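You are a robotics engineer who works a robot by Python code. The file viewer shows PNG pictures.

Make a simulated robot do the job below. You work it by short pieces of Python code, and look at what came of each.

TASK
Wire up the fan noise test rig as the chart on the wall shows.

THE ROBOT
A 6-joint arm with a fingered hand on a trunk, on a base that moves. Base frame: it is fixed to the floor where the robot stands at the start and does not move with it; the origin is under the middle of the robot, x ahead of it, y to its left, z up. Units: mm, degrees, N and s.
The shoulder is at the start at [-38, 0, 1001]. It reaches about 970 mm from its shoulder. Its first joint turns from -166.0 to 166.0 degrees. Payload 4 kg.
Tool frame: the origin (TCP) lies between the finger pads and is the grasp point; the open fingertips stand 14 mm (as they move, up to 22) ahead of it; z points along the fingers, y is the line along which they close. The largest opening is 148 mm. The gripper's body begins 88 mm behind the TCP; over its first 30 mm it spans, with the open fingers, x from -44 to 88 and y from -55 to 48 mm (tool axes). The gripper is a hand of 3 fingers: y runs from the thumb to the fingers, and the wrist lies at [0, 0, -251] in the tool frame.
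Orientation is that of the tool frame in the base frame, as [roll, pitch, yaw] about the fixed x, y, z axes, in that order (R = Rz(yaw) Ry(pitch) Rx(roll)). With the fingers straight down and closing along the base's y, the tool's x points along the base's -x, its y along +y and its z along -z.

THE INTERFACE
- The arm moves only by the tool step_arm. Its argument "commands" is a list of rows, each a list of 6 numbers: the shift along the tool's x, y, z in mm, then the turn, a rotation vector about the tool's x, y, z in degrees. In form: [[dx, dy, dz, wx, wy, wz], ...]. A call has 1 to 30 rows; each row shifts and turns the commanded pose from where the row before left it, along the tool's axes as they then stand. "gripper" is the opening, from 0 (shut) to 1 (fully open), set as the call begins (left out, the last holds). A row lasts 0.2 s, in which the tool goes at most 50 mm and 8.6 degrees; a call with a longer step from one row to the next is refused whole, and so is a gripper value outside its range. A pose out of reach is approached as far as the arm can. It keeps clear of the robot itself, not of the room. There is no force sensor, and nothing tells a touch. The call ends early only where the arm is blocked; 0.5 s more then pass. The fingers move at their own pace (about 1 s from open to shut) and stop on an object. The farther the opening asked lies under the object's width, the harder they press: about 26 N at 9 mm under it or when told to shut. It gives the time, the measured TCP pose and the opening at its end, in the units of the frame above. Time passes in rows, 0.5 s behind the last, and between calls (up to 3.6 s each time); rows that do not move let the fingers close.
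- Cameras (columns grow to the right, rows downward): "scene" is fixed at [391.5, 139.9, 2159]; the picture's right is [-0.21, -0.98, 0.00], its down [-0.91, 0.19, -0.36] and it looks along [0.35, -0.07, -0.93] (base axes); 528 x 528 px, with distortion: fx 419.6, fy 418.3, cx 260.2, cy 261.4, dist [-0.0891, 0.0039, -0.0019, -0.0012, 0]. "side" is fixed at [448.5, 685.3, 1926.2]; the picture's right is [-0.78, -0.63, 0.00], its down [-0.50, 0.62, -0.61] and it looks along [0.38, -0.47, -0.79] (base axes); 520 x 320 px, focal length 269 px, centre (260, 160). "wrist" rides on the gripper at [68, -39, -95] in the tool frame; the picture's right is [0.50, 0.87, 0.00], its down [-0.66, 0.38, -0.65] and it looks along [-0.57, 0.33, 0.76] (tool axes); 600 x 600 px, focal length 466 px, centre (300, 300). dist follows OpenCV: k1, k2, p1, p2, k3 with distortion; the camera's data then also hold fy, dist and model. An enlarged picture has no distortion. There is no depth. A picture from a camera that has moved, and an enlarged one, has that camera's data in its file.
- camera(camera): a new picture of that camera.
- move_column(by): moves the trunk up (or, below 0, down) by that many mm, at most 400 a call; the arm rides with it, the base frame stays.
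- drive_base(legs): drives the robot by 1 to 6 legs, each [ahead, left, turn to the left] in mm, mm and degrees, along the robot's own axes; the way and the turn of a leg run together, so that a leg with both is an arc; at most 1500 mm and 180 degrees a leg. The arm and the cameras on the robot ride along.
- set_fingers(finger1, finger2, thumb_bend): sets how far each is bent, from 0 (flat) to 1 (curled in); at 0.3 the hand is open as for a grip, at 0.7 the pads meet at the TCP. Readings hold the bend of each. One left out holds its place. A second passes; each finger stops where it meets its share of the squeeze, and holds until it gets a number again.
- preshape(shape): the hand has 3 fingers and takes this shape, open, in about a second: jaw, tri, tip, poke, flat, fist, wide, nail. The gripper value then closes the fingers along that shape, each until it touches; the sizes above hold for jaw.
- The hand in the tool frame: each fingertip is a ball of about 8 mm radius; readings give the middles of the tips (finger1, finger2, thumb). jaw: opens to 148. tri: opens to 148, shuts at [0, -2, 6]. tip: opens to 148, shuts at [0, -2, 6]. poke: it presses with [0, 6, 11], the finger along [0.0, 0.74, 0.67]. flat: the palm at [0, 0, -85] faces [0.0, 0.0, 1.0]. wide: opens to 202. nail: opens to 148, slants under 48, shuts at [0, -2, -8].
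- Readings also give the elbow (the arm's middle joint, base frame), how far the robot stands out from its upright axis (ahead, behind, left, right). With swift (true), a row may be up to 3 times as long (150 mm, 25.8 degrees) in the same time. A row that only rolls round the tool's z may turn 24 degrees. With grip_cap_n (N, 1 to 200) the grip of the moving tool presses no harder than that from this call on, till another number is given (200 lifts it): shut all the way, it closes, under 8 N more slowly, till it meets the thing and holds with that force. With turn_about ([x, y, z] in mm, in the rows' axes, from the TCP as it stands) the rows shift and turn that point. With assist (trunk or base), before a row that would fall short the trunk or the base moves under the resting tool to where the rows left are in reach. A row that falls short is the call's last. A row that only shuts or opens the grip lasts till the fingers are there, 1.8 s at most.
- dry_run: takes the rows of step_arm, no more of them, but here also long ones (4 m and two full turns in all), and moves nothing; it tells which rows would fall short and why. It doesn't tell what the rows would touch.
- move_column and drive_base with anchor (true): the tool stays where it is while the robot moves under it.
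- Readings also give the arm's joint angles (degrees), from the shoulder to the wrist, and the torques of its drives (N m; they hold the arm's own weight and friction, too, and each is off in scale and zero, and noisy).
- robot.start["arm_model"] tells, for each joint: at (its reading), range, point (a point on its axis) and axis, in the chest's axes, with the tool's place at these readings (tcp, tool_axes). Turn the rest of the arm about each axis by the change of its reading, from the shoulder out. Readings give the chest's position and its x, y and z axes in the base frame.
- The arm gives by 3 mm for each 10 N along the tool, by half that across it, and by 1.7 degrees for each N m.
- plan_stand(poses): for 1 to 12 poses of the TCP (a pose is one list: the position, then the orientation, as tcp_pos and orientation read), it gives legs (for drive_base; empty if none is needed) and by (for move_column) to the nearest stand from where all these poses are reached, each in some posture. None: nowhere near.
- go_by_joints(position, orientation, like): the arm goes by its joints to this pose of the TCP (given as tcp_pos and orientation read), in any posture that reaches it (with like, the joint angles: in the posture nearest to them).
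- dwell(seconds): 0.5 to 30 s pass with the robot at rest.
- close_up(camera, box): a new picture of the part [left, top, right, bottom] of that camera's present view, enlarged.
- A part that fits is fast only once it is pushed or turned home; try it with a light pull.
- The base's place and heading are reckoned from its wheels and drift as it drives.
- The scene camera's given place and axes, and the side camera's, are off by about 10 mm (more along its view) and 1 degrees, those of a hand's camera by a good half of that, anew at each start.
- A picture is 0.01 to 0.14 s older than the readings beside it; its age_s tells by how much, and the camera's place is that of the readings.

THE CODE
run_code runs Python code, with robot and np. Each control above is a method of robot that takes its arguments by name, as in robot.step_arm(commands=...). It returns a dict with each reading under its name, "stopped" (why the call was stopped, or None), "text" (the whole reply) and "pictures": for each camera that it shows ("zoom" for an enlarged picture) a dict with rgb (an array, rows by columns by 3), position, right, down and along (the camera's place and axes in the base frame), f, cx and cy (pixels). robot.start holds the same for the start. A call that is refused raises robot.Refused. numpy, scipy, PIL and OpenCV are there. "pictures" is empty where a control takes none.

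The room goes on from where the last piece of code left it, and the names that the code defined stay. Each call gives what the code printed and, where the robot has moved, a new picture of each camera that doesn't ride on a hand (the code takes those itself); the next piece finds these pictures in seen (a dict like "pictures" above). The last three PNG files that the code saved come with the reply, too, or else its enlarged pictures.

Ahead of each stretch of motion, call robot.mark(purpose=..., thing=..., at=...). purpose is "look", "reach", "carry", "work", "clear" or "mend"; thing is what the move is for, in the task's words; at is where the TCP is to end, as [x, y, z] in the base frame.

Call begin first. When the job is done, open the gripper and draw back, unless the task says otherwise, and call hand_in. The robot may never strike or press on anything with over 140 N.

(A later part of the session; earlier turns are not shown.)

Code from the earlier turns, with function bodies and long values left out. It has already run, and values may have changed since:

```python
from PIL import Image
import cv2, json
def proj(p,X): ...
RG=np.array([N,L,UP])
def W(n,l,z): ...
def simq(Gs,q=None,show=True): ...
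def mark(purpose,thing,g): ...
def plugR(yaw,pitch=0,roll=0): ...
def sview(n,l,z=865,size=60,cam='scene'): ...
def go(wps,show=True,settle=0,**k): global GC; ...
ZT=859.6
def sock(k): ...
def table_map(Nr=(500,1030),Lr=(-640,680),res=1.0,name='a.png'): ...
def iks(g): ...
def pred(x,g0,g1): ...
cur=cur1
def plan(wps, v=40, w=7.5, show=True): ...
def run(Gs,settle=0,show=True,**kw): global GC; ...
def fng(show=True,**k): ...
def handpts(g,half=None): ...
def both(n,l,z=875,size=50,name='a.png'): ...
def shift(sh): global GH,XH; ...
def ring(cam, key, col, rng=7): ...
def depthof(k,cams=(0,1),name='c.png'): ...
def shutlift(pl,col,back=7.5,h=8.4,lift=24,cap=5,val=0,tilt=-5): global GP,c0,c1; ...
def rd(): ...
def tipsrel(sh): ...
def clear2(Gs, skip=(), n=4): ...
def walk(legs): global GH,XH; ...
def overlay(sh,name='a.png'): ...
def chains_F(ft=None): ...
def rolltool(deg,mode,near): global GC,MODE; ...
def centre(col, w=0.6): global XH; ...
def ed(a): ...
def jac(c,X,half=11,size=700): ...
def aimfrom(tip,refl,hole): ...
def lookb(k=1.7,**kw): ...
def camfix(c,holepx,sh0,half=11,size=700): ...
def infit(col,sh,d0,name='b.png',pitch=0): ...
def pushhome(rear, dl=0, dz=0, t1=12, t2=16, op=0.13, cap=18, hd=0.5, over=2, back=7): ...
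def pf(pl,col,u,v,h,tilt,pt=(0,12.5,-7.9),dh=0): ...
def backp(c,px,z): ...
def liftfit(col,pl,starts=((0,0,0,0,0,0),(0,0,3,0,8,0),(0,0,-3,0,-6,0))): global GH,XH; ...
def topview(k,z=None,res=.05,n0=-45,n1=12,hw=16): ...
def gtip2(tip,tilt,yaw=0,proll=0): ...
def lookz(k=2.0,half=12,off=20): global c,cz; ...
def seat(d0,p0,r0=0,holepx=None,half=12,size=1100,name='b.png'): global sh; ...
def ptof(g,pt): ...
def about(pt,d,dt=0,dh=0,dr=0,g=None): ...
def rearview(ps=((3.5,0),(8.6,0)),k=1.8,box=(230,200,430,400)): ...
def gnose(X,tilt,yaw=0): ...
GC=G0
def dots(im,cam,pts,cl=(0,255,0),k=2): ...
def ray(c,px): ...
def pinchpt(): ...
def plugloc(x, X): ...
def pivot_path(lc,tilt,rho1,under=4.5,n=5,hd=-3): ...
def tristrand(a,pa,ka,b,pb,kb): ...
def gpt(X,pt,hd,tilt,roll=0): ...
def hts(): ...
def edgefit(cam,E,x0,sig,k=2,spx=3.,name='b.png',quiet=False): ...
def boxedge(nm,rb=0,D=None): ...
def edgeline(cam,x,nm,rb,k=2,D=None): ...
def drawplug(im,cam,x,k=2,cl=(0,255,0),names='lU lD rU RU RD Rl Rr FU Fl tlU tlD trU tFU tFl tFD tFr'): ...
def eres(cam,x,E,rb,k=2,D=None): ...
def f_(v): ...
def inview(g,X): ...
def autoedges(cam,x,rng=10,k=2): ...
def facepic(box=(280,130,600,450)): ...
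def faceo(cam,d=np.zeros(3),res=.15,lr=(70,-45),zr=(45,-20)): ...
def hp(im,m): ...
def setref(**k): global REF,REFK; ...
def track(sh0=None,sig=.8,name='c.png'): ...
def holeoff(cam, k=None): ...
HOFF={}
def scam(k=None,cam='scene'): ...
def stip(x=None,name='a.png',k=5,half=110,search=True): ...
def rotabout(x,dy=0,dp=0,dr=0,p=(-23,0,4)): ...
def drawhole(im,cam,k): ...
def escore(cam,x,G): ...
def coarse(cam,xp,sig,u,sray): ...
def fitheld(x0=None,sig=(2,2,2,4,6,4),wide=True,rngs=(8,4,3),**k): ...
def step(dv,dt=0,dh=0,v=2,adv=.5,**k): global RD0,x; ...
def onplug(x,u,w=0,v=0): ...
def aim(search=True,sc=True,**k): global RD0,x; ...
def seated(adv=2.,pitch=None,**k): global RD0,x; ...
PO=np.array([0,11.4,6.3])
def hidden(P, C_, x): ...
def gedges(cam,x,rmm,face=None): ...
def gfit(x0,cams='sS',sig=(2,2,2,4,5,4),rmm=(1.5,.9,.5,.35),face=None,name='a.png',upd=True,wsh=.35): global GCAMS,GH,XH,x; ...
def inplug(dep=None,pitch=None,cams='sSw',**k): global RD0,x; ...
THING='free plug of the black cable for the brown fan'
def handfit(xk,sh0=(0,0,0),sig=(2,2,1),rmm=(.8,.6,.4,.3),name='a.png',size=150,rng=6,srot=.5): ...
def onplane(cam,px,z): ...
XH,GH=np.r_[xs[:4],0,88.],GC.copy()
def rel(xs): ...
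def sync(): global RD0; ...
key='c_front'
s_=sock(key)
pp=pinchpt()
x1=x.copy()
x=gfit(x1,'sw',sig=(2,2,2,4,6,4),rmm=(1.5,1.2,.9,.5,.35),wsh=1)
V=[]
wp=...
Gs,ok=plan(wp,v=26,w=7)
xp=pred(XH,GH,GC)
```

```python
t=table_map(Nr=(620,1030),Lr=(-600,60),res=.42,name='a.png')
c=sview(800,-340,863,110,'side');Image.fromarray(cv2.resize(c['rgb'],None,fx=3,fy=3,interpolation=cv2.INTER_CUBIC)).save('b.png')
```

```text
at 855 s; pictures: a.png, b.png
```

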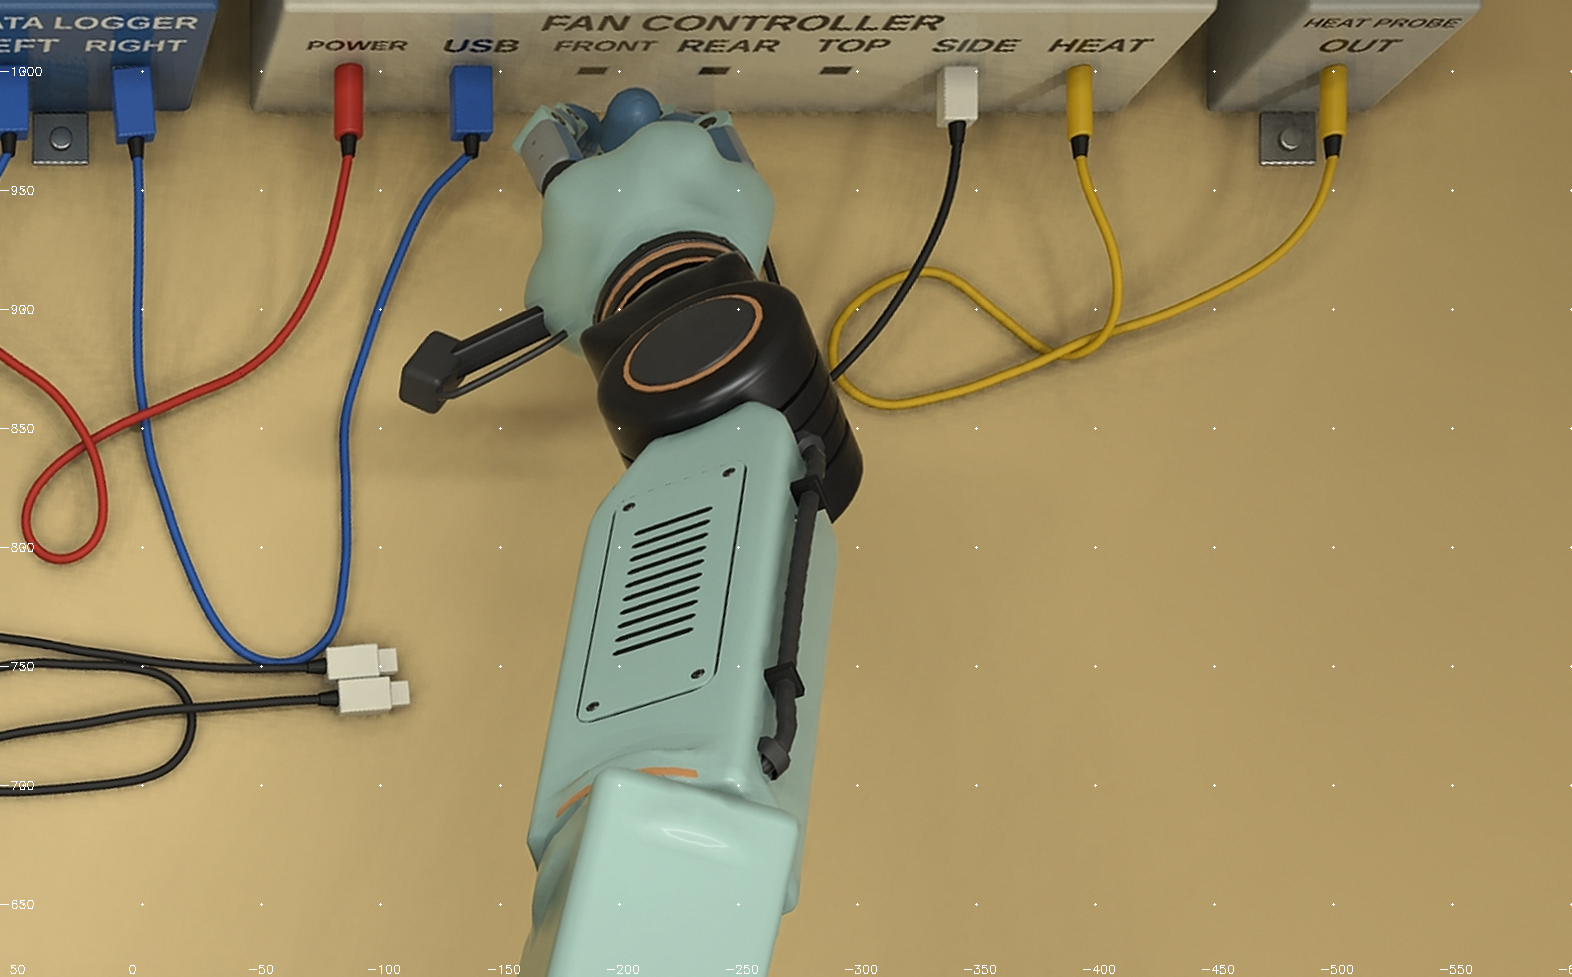

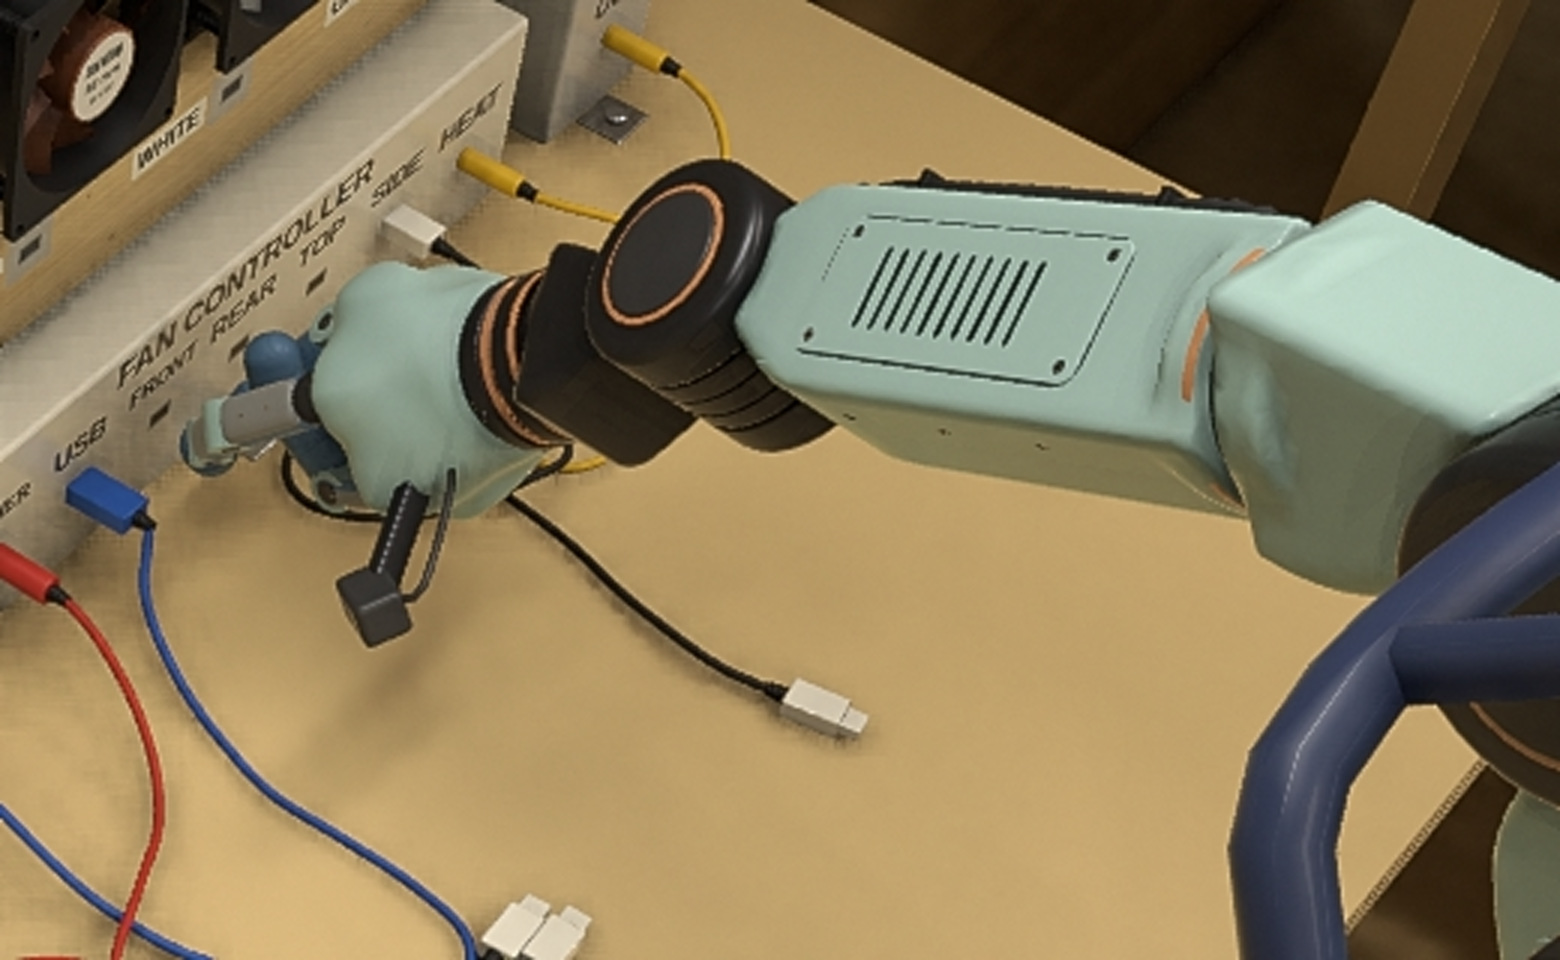

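```python
c=sview(800,-340,863,110,'side');k=3
A=onplane(c,np.array([862,718])/k,ZT+7);B=onplane(c,np.array([790,686])/k,ZT+9);print(A,B)
yaw=np.degrees(np.arctan2(A[1]-B[1],A[0]-B[0]))
xk=gfit(np.r_[A[:2],ZT+4.5,yaw,0,0],'S',sig=(4,4,.1,8,.3,.5),rmm=(2,1.5,.9,.5,.35),upd=False);print(xk)
for tl in (30,36,42): 
    g=gpt(onplug(xk,9,5),PO,xk[3],tl);print(tl,iks(g),clear2([g]))
print([j['range'] for j in robot.start['arm_model']['joints']] if 'joints' in robot.start['arm_model'] else robot.start['arm_model'])
```

```text
[ 713.21 -256.19  866.6 ] [ 740.81 -250.08  868.6 ]
plug rel [-273.65  -74.98  -35.55] ypr [-170.52    0.06   -0.24] sd [0.07 0.14 0.13 0.39 0.3  0.45] n [69] wrist off 
[ 710.71 -254.4   864.11 -170.52    0.06   -0.24]
30 [[18, 26, 75, -10, 93, 153]] [(-3.6, 'table', 'f2tip'), (-3.0, 'table', 'f1tip'), (18.0, 'table', 'thpip'), (57.4, 'table', 'cam')]
36 [[17, 30, 70, -12, 100, 154]] [(-4.4, 'table', 'f2tip'), (-3.8, 'table', 'f1tip'), (11.9, 'table', 'thpip'), (46.5, 'table', 'cam')]
42 [[16, 34, 66, -14, 106, 154]] [(-5.1, 'table', 'f2tip'), (-4.6, 'table', 'f1tip'), (5.6, 'table', 'thpip'), (29.7, 'fans', 'wrist')]
{'at': [-21.25, 1.28, 0.0, 72.55, -4.1, 95.58, -69.5], 'range': [[-164.0, 164.0], [-84.0, 118.0], [0.0, 0.0], [2.0, 147.0], [-164.0, 164.0], [-115.0, 115.0], [-172.0, 172.0]], 'point': [[30.0, 0.0, -167.5], [30.0, 0.0, 0.0], [32.3, 0.9, 112.3], [73.2, 16.8, 373.5], [162.3, 51.5, 440.8], [372.7, 133.3, 506.3], [386.4, 133.3, 437.6]], 'axis': [[0.0, 0.0, -1.0], [-0.3625, 0.932, 0.0], [0.0, 0.0, 0.0], [-0.3625, 0.932, 0.0], [0.8951, 0.3481, 0.2786], [-0.343, 0.9368, -0.0687], [0.1965, 0.0, -0.9805]], 'slides': [False, False, False, False, False, False, False], 'tcp': [422.0, 133.3, 260.5], 'tool_axes': [[-0.9805, 0.0005, -0.1965], [0.0004, 1.0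, 0.0001], [0.1965, 0.0, -0.9805]]}
at 855 s; pictures: a.png
```

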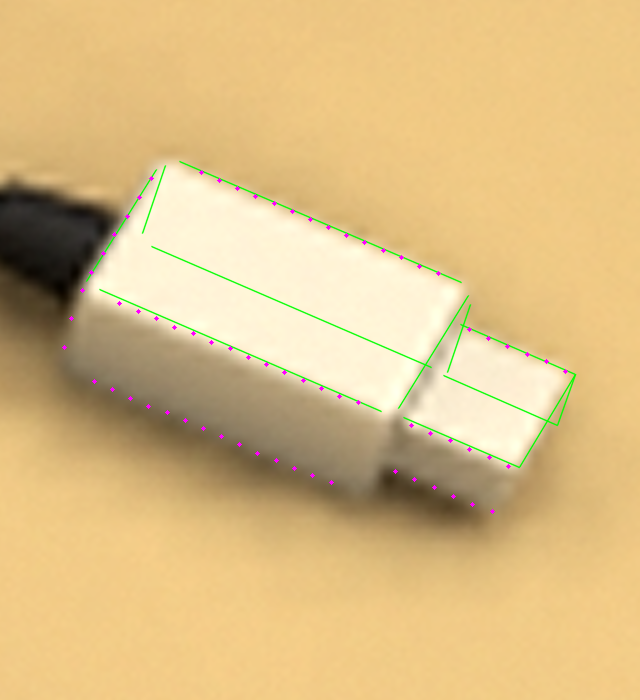

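```python
xk[4:]=0;xk[2]=ZT+4.5
P3=np.array([0,10.2,6.1]);gA=gpt(onplug(xk,7,24),P3,xk[3],38)
wp=[gpt(np.array([890,-190,940.]),P3,-18,36),gpt(np.array([790,-235,945.]),P3,-95,24),gA]
mark('mend',THING,gpt(onplug(xk,8,5),P3,xk[3],38))
Gs,ok=plan(wp,v=36,w=8);simq(Gs);print(clear2(Gs))
if ok:
    fng(a=.63,b=.63);run(Gs,grip_cap_n=7)
sync();sh=handfit(xk,sig=(2,2,1),rng=7);print(hts(),rd())
```

```text
24 rows 1 0 every row is in reach []
n 24 end q [ 17.  30.  67. -13. 104. 154.] min [  7.  -0.  67. -25.  18. -38.] max [ 17.  30. 105.  35. 104. 154.] step [ 2.  4.  3. 24.  5. 29.] err 0.0
[(15.0, 'table', 'f2tip'), (15.5, 'table', 'f1tip'), (29.4, 'table', 'thpip'), (32.0, 'c_usb', 'f1tipdip')]
t 855.9 bend [0.63, 0.63, 1.0] [[17.8, 10.4, 6.3], [-17.8, 10.1, 6.6], [-0.3, 27.7, -38.6]] w 37.4
t 861.0 g [ 741.43 -254.53  898.42 -170.43   37.9     0.  ] err [-2.62 -5.71  0.87  0.08 -0.1   0.  ] q [ 17.2  29.7  67.4 -13.2 104.1 153. ] tips [[19.0, 12.0, 6.2], [-17.8, 10.1, 6.6]]
hand shift [ 0.16 -0.82  0.75] rot [ 0.09 -1.1  -0.07] ray [-0.8   0.34 -0.49] n 79
[30.38 28.9  76.81] [-3.34 -0.94  0.08]
at 861 s; pictures: scene, side, a.png
```

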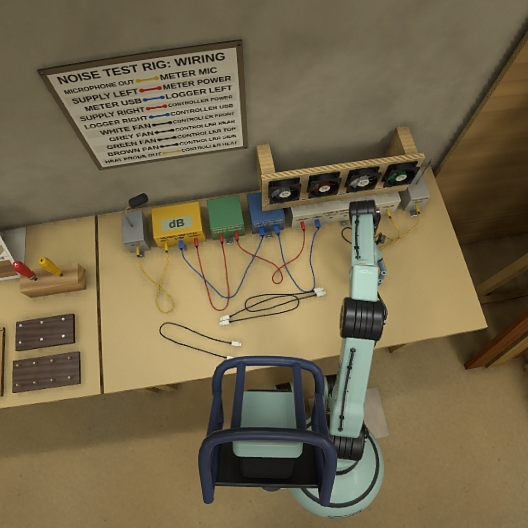

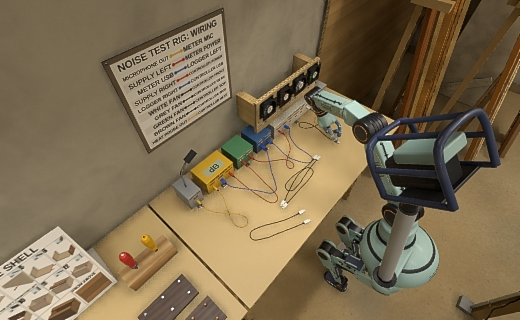

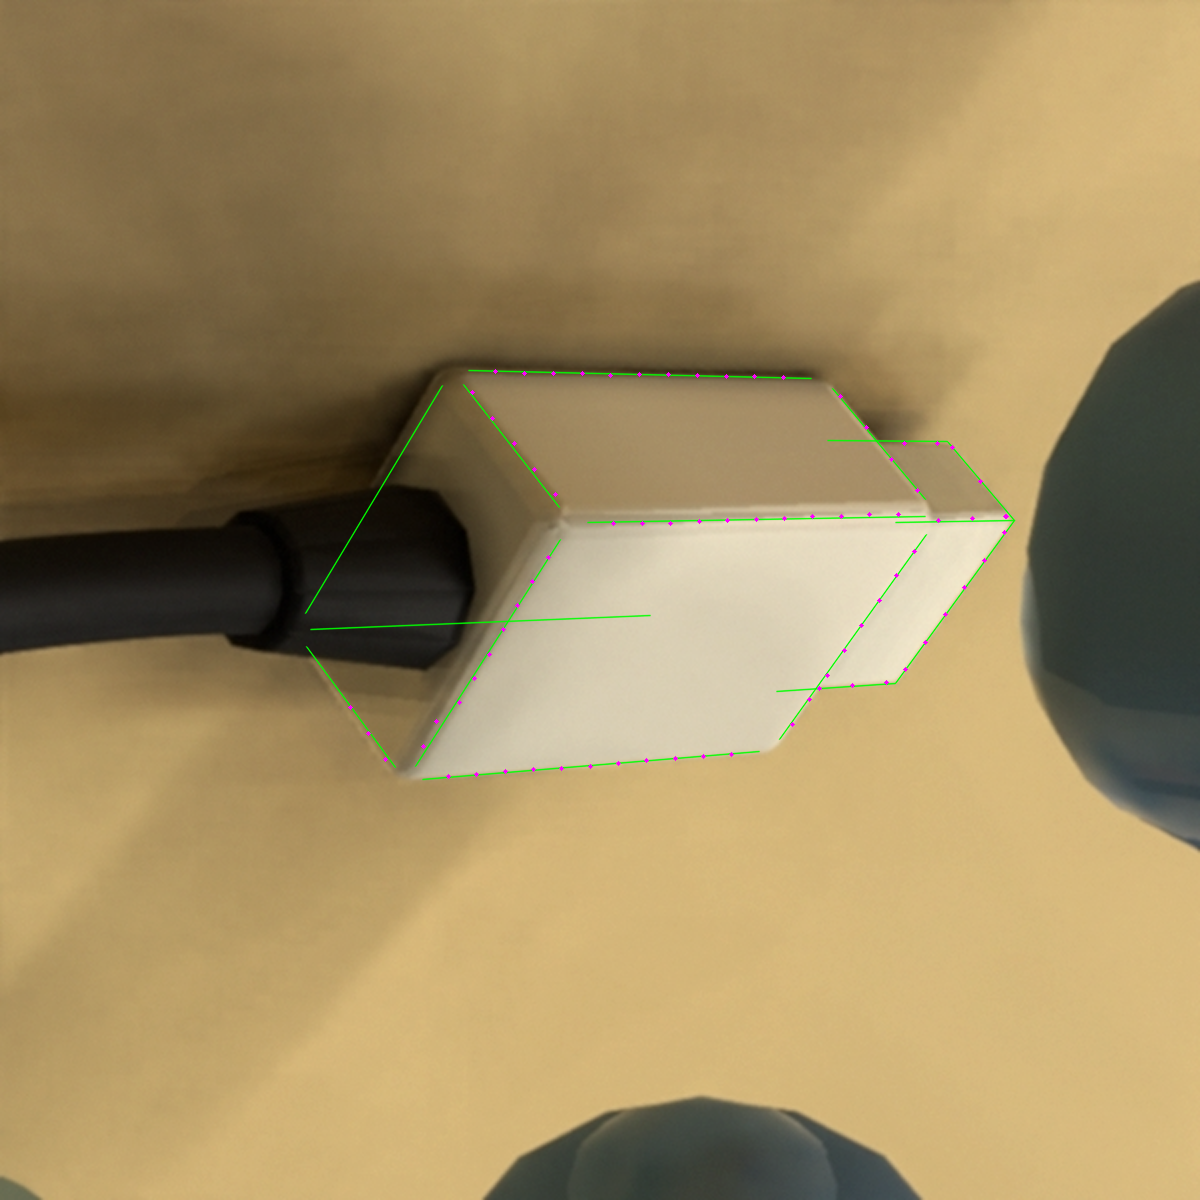

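```python
shift(sh);RD0=rd();pp=pinchpt();print(cur['joint torques'])
gA=gpt(onplug(xk,8.5,4.9),pp,xk[3],38)
go([gA],cmd=True,v=8,w=6);sync()
sh=handfit(xk,sig=(1,1,1),rng=3);shift(sh);RD0=rd();print(hts(),rel(xk),cur['joint torques'])
both(*onplug(xk,10),26,'c.png')
```

```text
[2.96, -21.75, 0.63, -6.88, -0.24, 0.54, 0.05]
t 862.1 g [ 739.03 -248.64  879.02 -170.33   38.      0.1 ] err [-4.29 -0.29  0.86  0.18  0.    0.1 ] q [ 16.7  30.2  69.9 -12.9 101.4 154.1] tips [[19.0, 12.0, 6.2], [-18.2, 10.7, 6.2]]
hand shift [-0.26 -1.12 -0.86] rot [ 0.81 -0.21  0.12] ray [-0.85  0.33 -0.4 ] n 41
[11.04 10.17 55.36] [[9.9, 17.5, 6.1], [8.9, -19.7, 5.3]] [3.66, -19.68, 0.4, -5.71, -0.04, 0.17, 0.01]
at 862 s; pictures: scene, side, a.png, c.png
```

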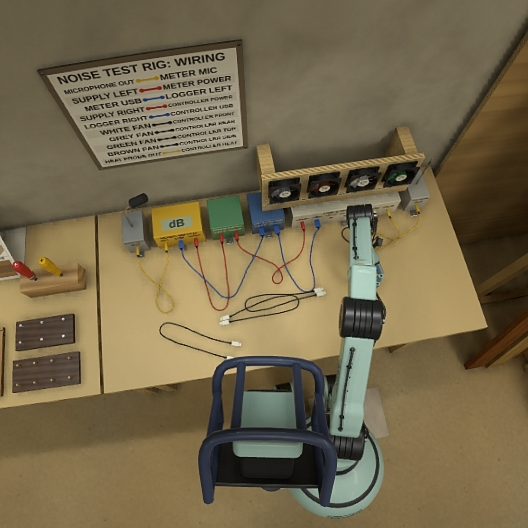

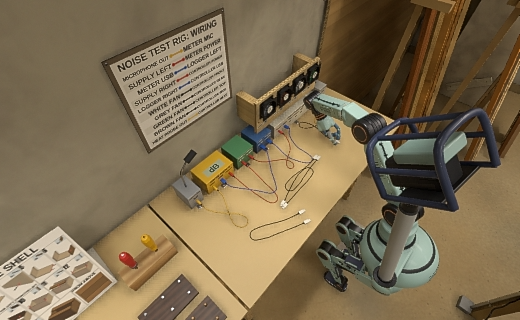

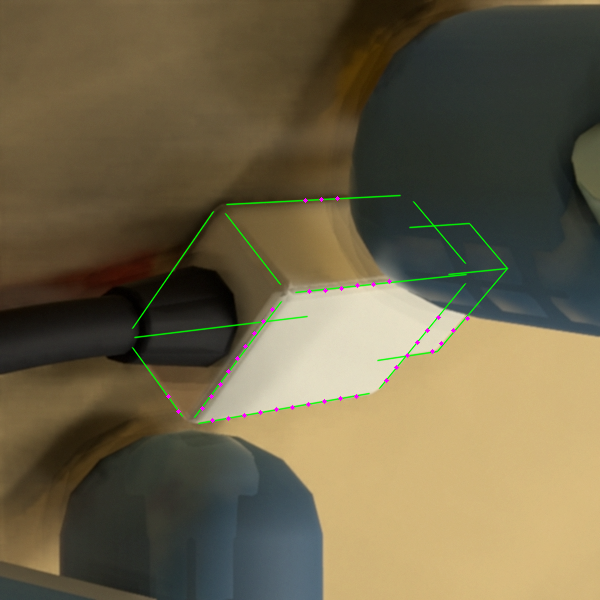

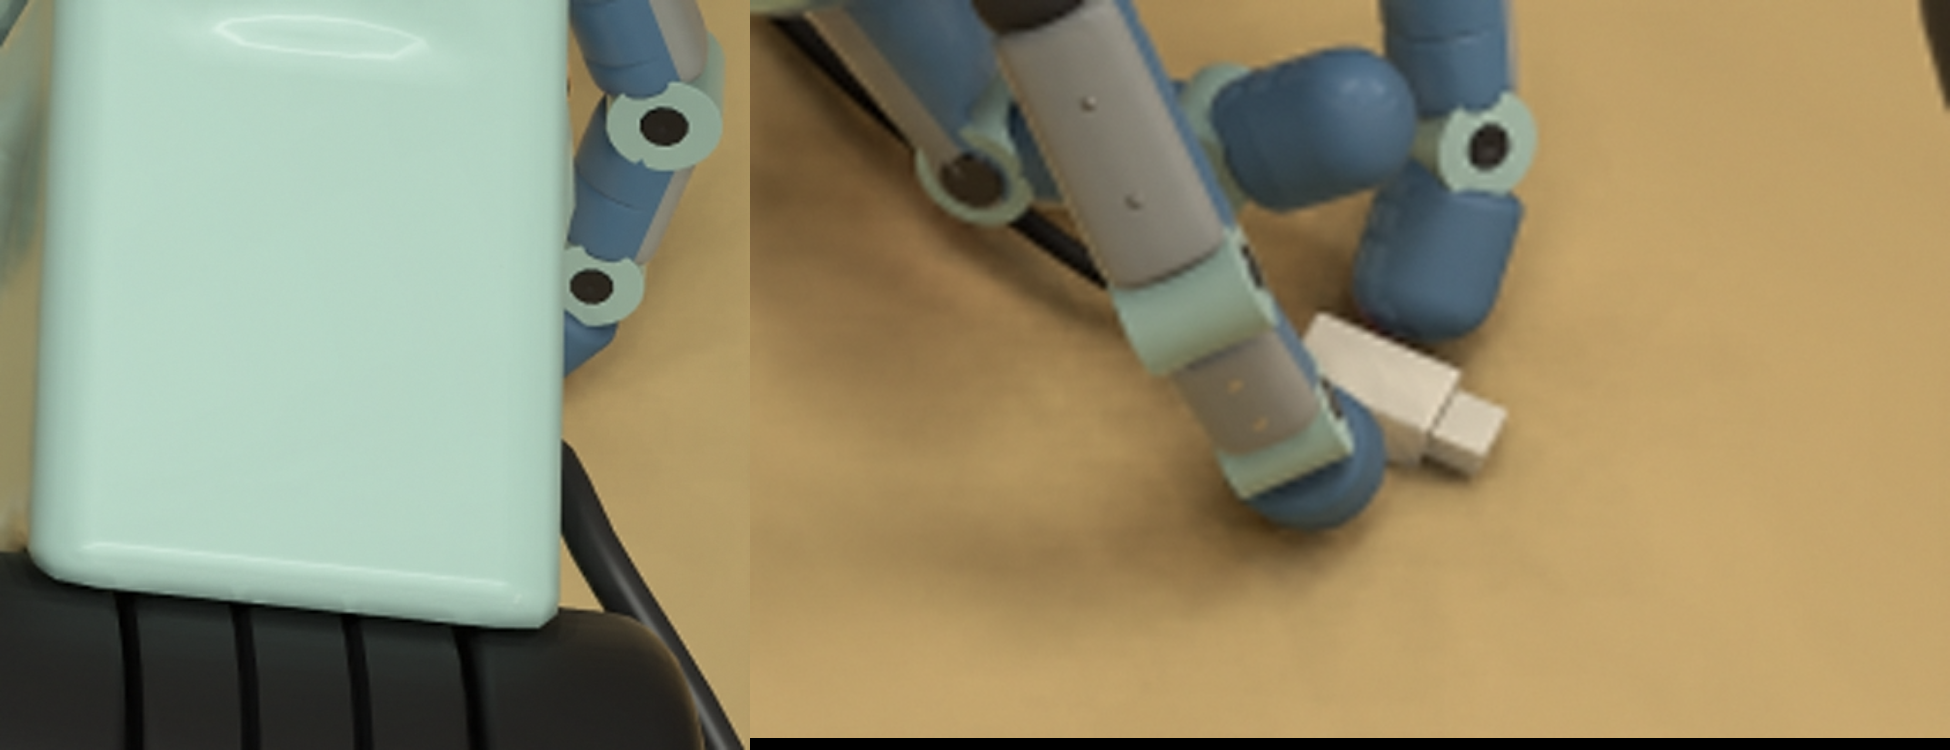

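```python
fng(a=.70,b=.70);sync();print(hts(),rel(xk),cur['joint torques'])
pp=pinchpt()
go([about(pp,np.array([0,0,2.4]))],cmd=True,v=.35,grip_cap_n=8);sync();print(hts(),rel(xk),cur['joint torques'])
x=gfit(xk,'Sw',sig=(1.5,1.5,.7,3,3,3),rmm=(1.5,1.2,.9,.5,.35),wsh=.7);print(x,rel(x))
```

```text
t 863.0 bend [0.63, 0.63, 1.0] [[18.0, 11.1, 6.7], [-16.7, 11.3, 6.3], [-0.4, 28.8, -38.8]] w 37.2
[10.89 11.26 57.61] [[9.4, 17.2, 6.0], [9.3, -17.5, 6.4]] [2.78, -19.26, 0.6, -5.55, -0.04, -0.25, 0.1]
t 865.3 g [ 738.98 -249.54  881.02 -170.33   38.      0.1 ] err [-3.63 -1.32 -0.81  0.18  0.    0.1 ] q [ 16.7  30.1  69.8 -13.  101.6 154.1] tips [[17.5, 8.9, 7.7], [-18.5, 9.4, 5.6]]
[ 9.94 11.84 58.95] [[8.6, 16.9, 5.0], [7.7, -19.1, 7.0]] [2.38, -20.91, 0.43, -6.49, -0.05, 0.36, 0.06]
plug rel [-273.54  -75.3   -35.82] ypr [-169.48   -0.38   -0.03] sd [0.18 0.41 0.45 0.2  0.15 0.41] n [44, 35] wrist off [ 0.1  -0.46  0.36]
[ 710.81 -254.72  863.84 -169.48   -0.38   -0.03] [[8.9, 17.0, 5.2], [7.4, -19.0, 7.1]]
at 865 s; pictures: scene, side, a.png
```

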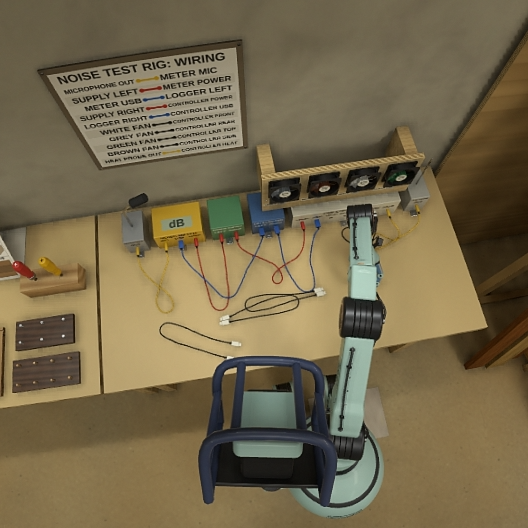

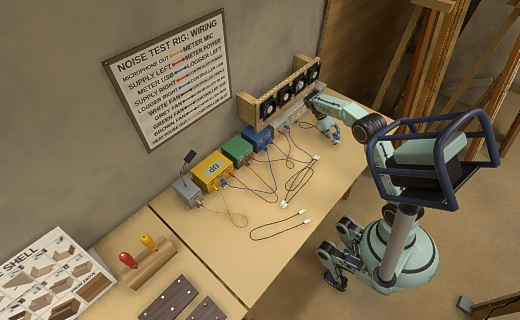

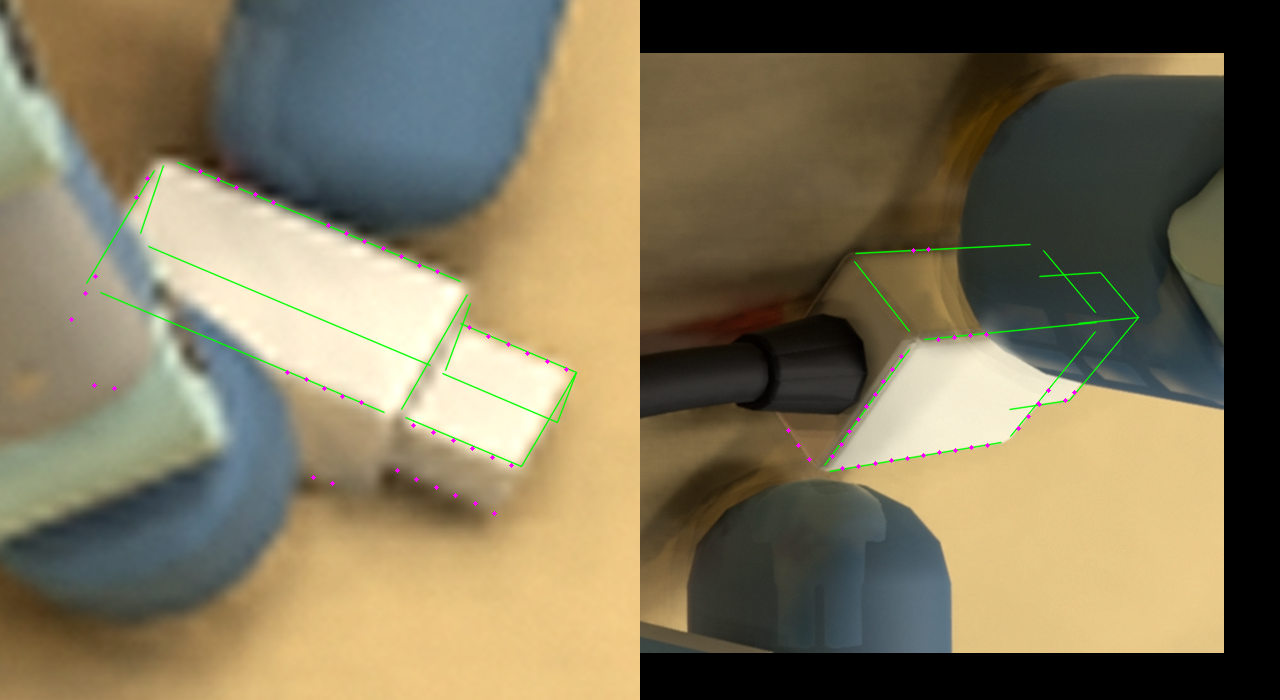

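```python
go([about(pp,np.array([0,0,2.0]))],cmd=True,v=.4);sync();print(hts(),rel(xk),cur['joint torques'])
x=gfit(xk,'Sw',sig=(1.5,1.5,.7,3,3,3),rmm=(1.5,1.2,.9,.5,.35),wsh=.7);print(x,rel(x))
```

```text
t 867.2 g [ 738.36 -249.17  882.22 -170.33   38.      0.1 ] err [-3.97 -0.64 -0.41  0.18  0.    0.1 ] q [ 16.8  30.1  69.6 -13.  101.9 154. ] tips [[14.9, 8.5, 8.5], [-16.8, 8.4, 5.6]]
[10.26 12.43 58.21] [[9.3, 13.9, 5.3], [7.5, -17.8, 7.6]] [2.84, -21.49, 0.51, -6.53, -0.02, 0.31, 0.05]
plug rel [-273.95  -75.45  -35.88] ypr [-168.1    -0.31   -0.02] sd [0.17 0.4  0.45 0.23 0.16 0.45] n [37, 33] wrist off [ 0.01  0.23 -0.37]
[ 710.4  -254.87  863.78 -168.1    -0.31   -0.02] [[9.5, 14.3, 5.6], [6.3, -17.3, 7.8]]
at 867 s; pictures: scene, side, a.png
```

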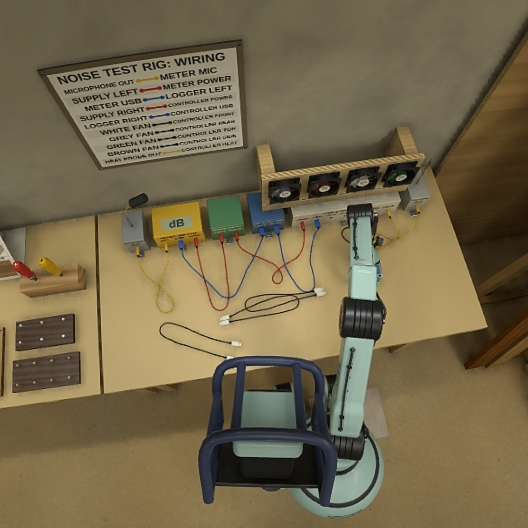

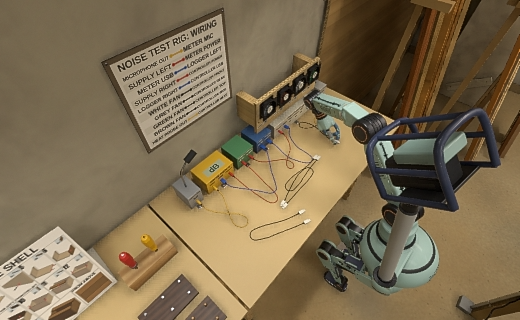

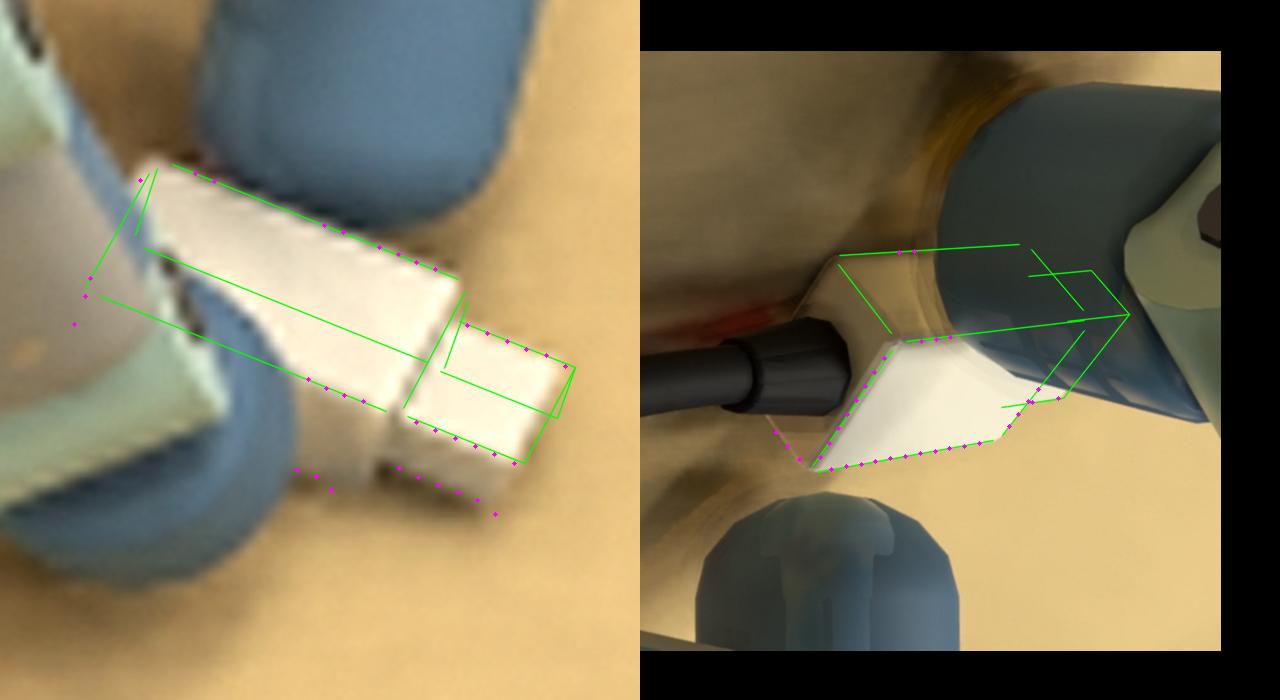

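```python
fng(a=.70,b=.70);sync();print(hts(),rel(xk),cur['joint torques'])
x=gfit(x,'Sw',sig=(1.5,1.5,.7,3,3,3),rmm=(1.5,1.2,.9,.5,.35),wsh=.7);print(x,rel(x))
```

```text
t 868.5 bend [0.66, 0.64, 1.0] [[11.9, 6.8, 7.4], [-13.6, 9.6, 8.9], [-0.5, 27.3, -37.7]] w 37.1
[10.06 10.6  58.22] [[7.2, 10.7, 5.2], [10.3, -14.8, 5.7]] [3.04, -20.84, 0.33, -5.78, -0.27, 0.33, 0.1]
plug rel [-272.63  -76.73  -35.98] ypr [-160.09   -0.71    2.58] sd [0.14 0.41 0.45 0.33 0.27 0.75] n [42, 21] wrist off [-0.06 -0.27  0.38]
[ 711.72 -256.15  863.67 -160.09   -0.71    2.58] [[9.8, 12.9, 4.8], [8.3, -12.7, 6.5]]
at 868 s; pictures: scene, side, a.png
```

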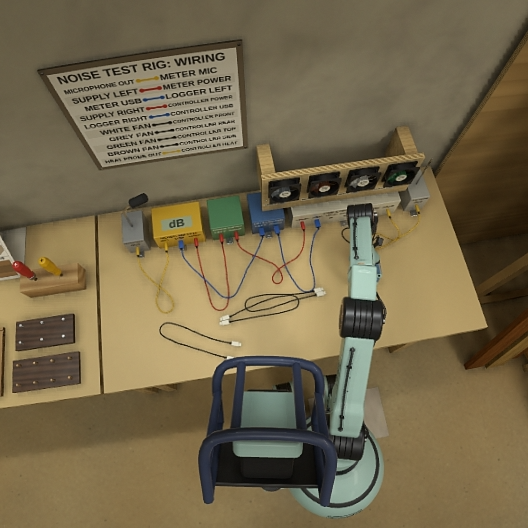

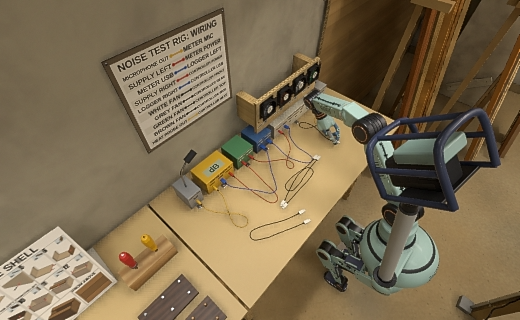

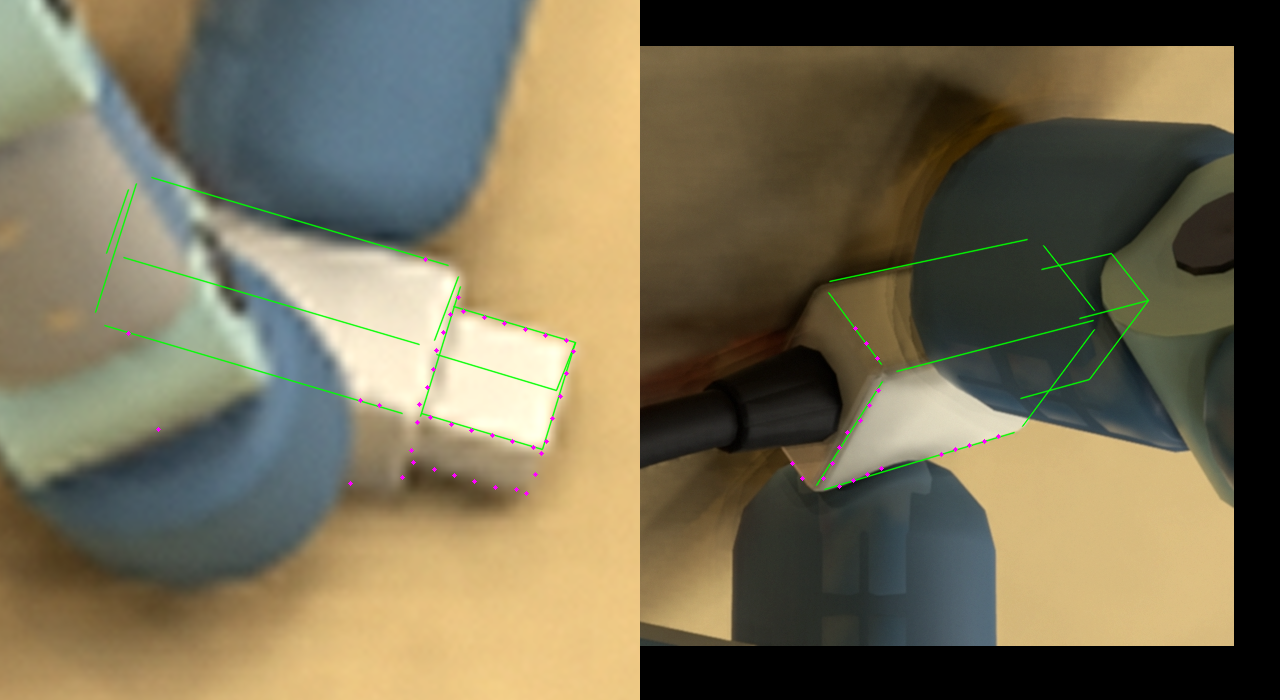

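```python
PN=np.array([0,12.5,-7.9]);xk=x.copy();xk[4:]=0;xk[2]=ZT+4.5
gU=gpt(onplug(xk,6,37),PN,xk[3]-3,30)
g0_=GC.copy();Gs=np.array([g0_,g0_+[0,0,3,0,0,0],g0_+.5*(gU-g0_)+[0,0,4,0,0,0],g0_+.85*(gU-g0_)+[0,0,1,0,0,0],gU]);print(Gs)
run(Gs,gripper=.15,grip_cap_n=8);fng(t=1);sync()
xk=gfit(xk,'S',sig=(2,2,.1,5,.3,.5),rmm=(1.5,.9,.5,.35),upd=False,name='b.png');xk[4:]=0;xk[2]=ZT+4.5
sh=handfit(xk,sig=(2,2,1),rng=4);print(hts(),xk)
```

```text
[[ 741.79 -247.98  881.83 -170.52   38.      0.  ]
 [ 741.79 -247.98  884.83 -170.52   38.      0.  ]
 [ 740.14 -247.34  894.26 -166.8    34.      0.  ]
 [ 738.98 -246.89  897.16 -164.21   31.2     0.  ]
 [ 738.48 -246.7   898.69 -163.09   30.      0.  ]]
t 870.0 g [ 736.49 -248.24  899.29 -163.13   30.2     0.1 ] err [-1.99 -1.54  0.6  -0.04  0.2   0.1 ] q [ 16.7  22.3  77.3 -12.7  93.1 148.1] tips [[16.7, 9.4, -8.5], [-16.8, 9.7, -7.7]]
t 871.3 bend [0.69, 0.69, 0.89] [[16.7, 9.4, -8.5], [-16.8, 9.7, -7.7], [-0.1, 2.9, -16.2]] w 4.4
plug rel [-273.42  -77.28  -35.55] ypr [-161.05    0.04   -0.2 ] sd [0.07 0.13 0.12 0.37 0.29 0.47] n [70] wrist off 
hand shift [4.6  1.95 0.22] rot [ 0.77 -0.73 -0.18] ray [-0.77  0.24 -0.59] n 44
[41.01 40.41 44.35] [ 710.93 -256.7   864.1  -161.05    0.      0.  ]
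at 871 s; pictures: scene, side, b.png, a.png
```

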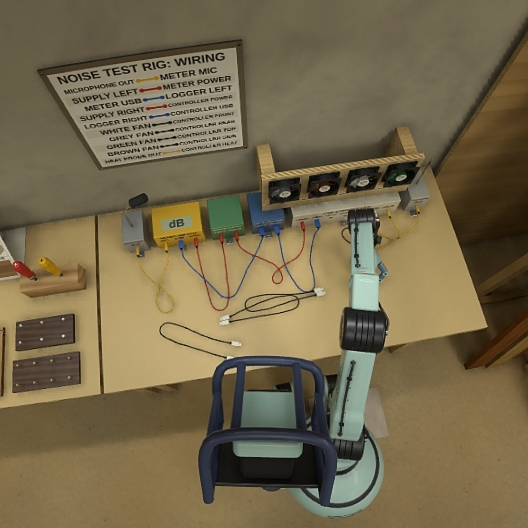

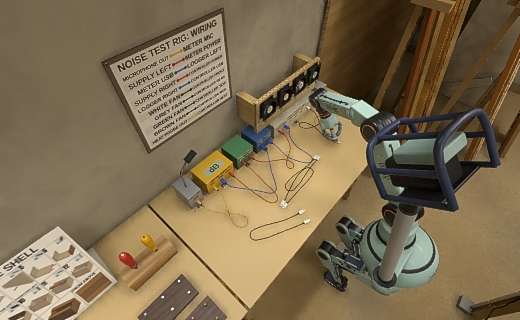

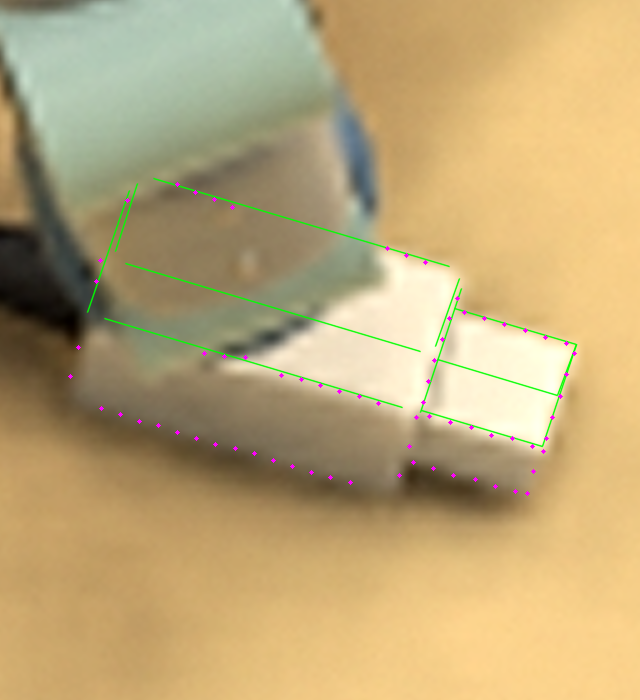

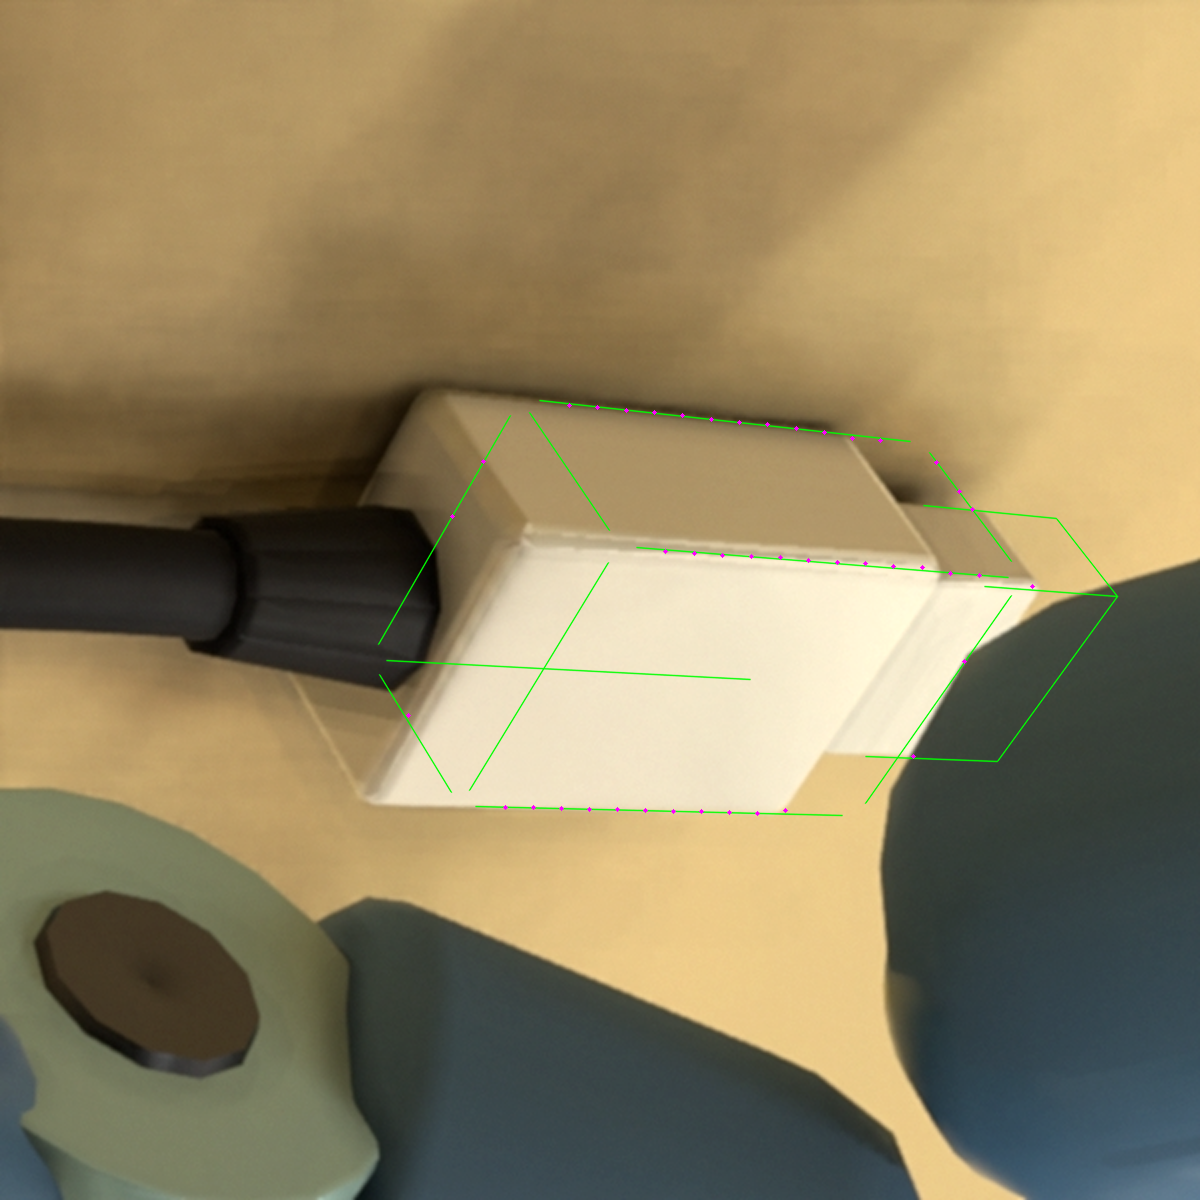

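```python
sh=handfit(xk,sig=(1.5,1.5,1),rng=1.8);print(hts(),rd())
```

```text
hand shift [0.67 0.41 0.38] rot [ 0.69 -1.09 -0.11] ray [-0.77  0.24 -0.59] n 74
[41.01 40.41 44.35] [-3.25  1.    0.19]
at 871 s; pictures: a.png
```

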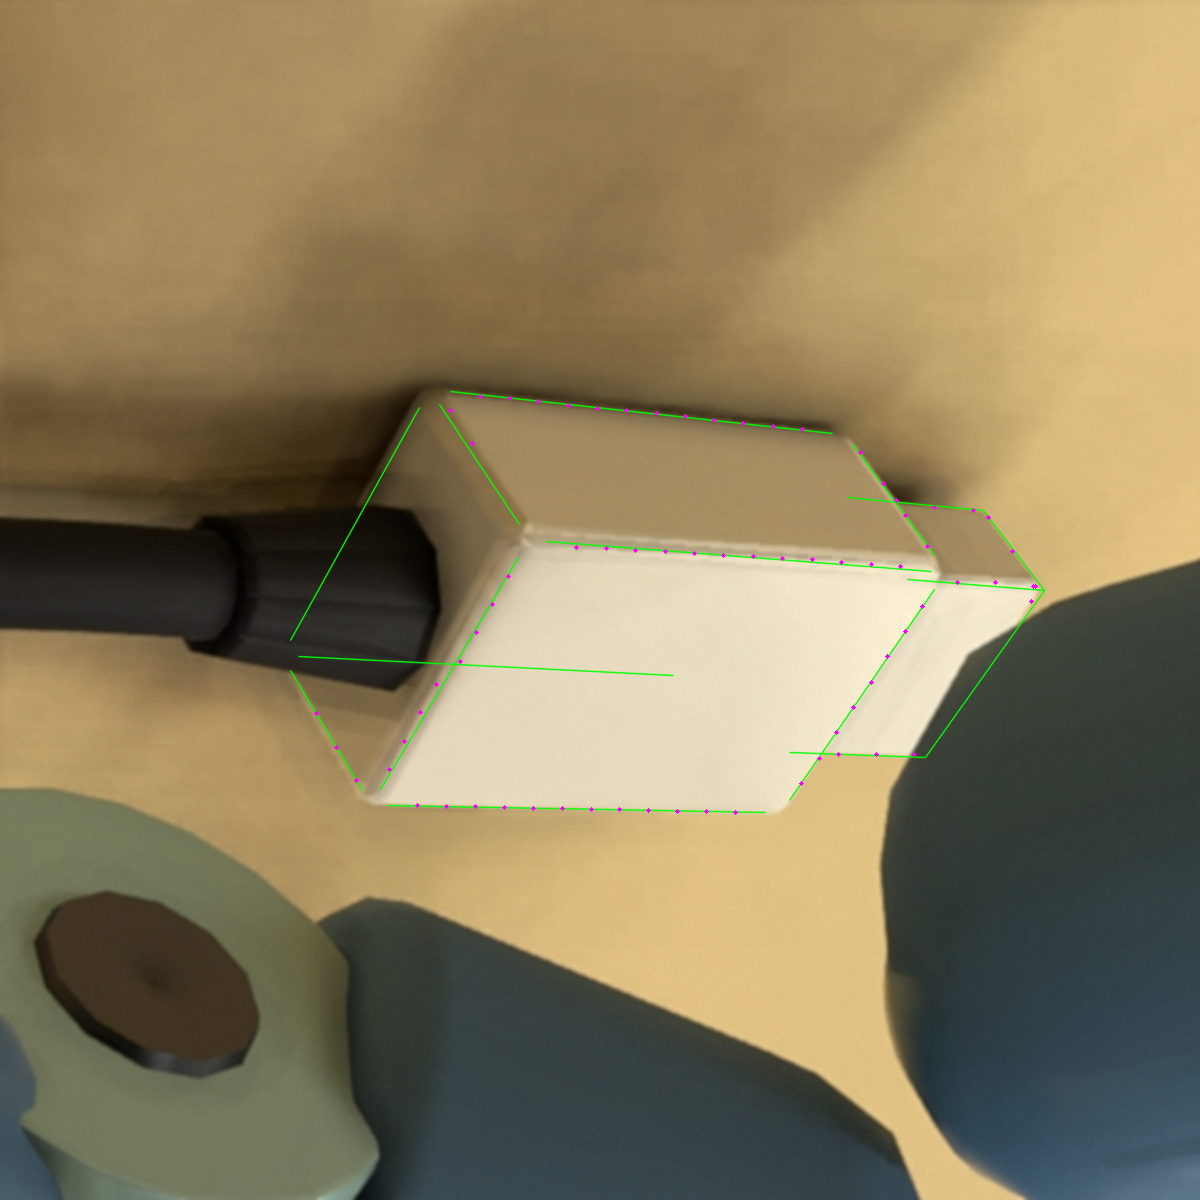

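```python
shift(sh);RD0=rd();PN=np.array([0,9.55,-8.])
gA=gpt(onplug(xk,8,11),PN,xk[3],30)
go([gA],cmd=True,v=7,w=6);sync()
sh=handfit(xk,sig=(1,1,1),rng=1.8);shift(sh);RD0=rd();print(hts(),rel(xk),cur['joint torques'],cur['fingertips'])
```

```text
t 872.9 g [ 728.75 -250.86  873.49 -161.13   30.2     0.  ] err [-4.67 -1.88 -0.59 -0.08  0.2   0.  ] q [ 16.6  22.3  81.7 -13.5  88.5 147.5] tips [[16.7, 9.4, -8.5], [-16.8, 9.7, -7.7]]
hand shift [-0.45  0.68  0.89] rot [ 0.84 -0.56  0.46] ray [-0.84  0.26 -0.48] n 39
[15.27 14.73 52.97] [[8.6, 16.1, 11.6], [9.3, -17.4, 11.1]] [2.32, -20.24, 0.6, -6.93, -0.24, 0.41, 0.12] [[16.7, 9.4, -8.5], [-16.8, 9.7, -7.7], [-0.8, 26.6, -42.1]]
at 873 s; pictures: scene, side, a.png
```

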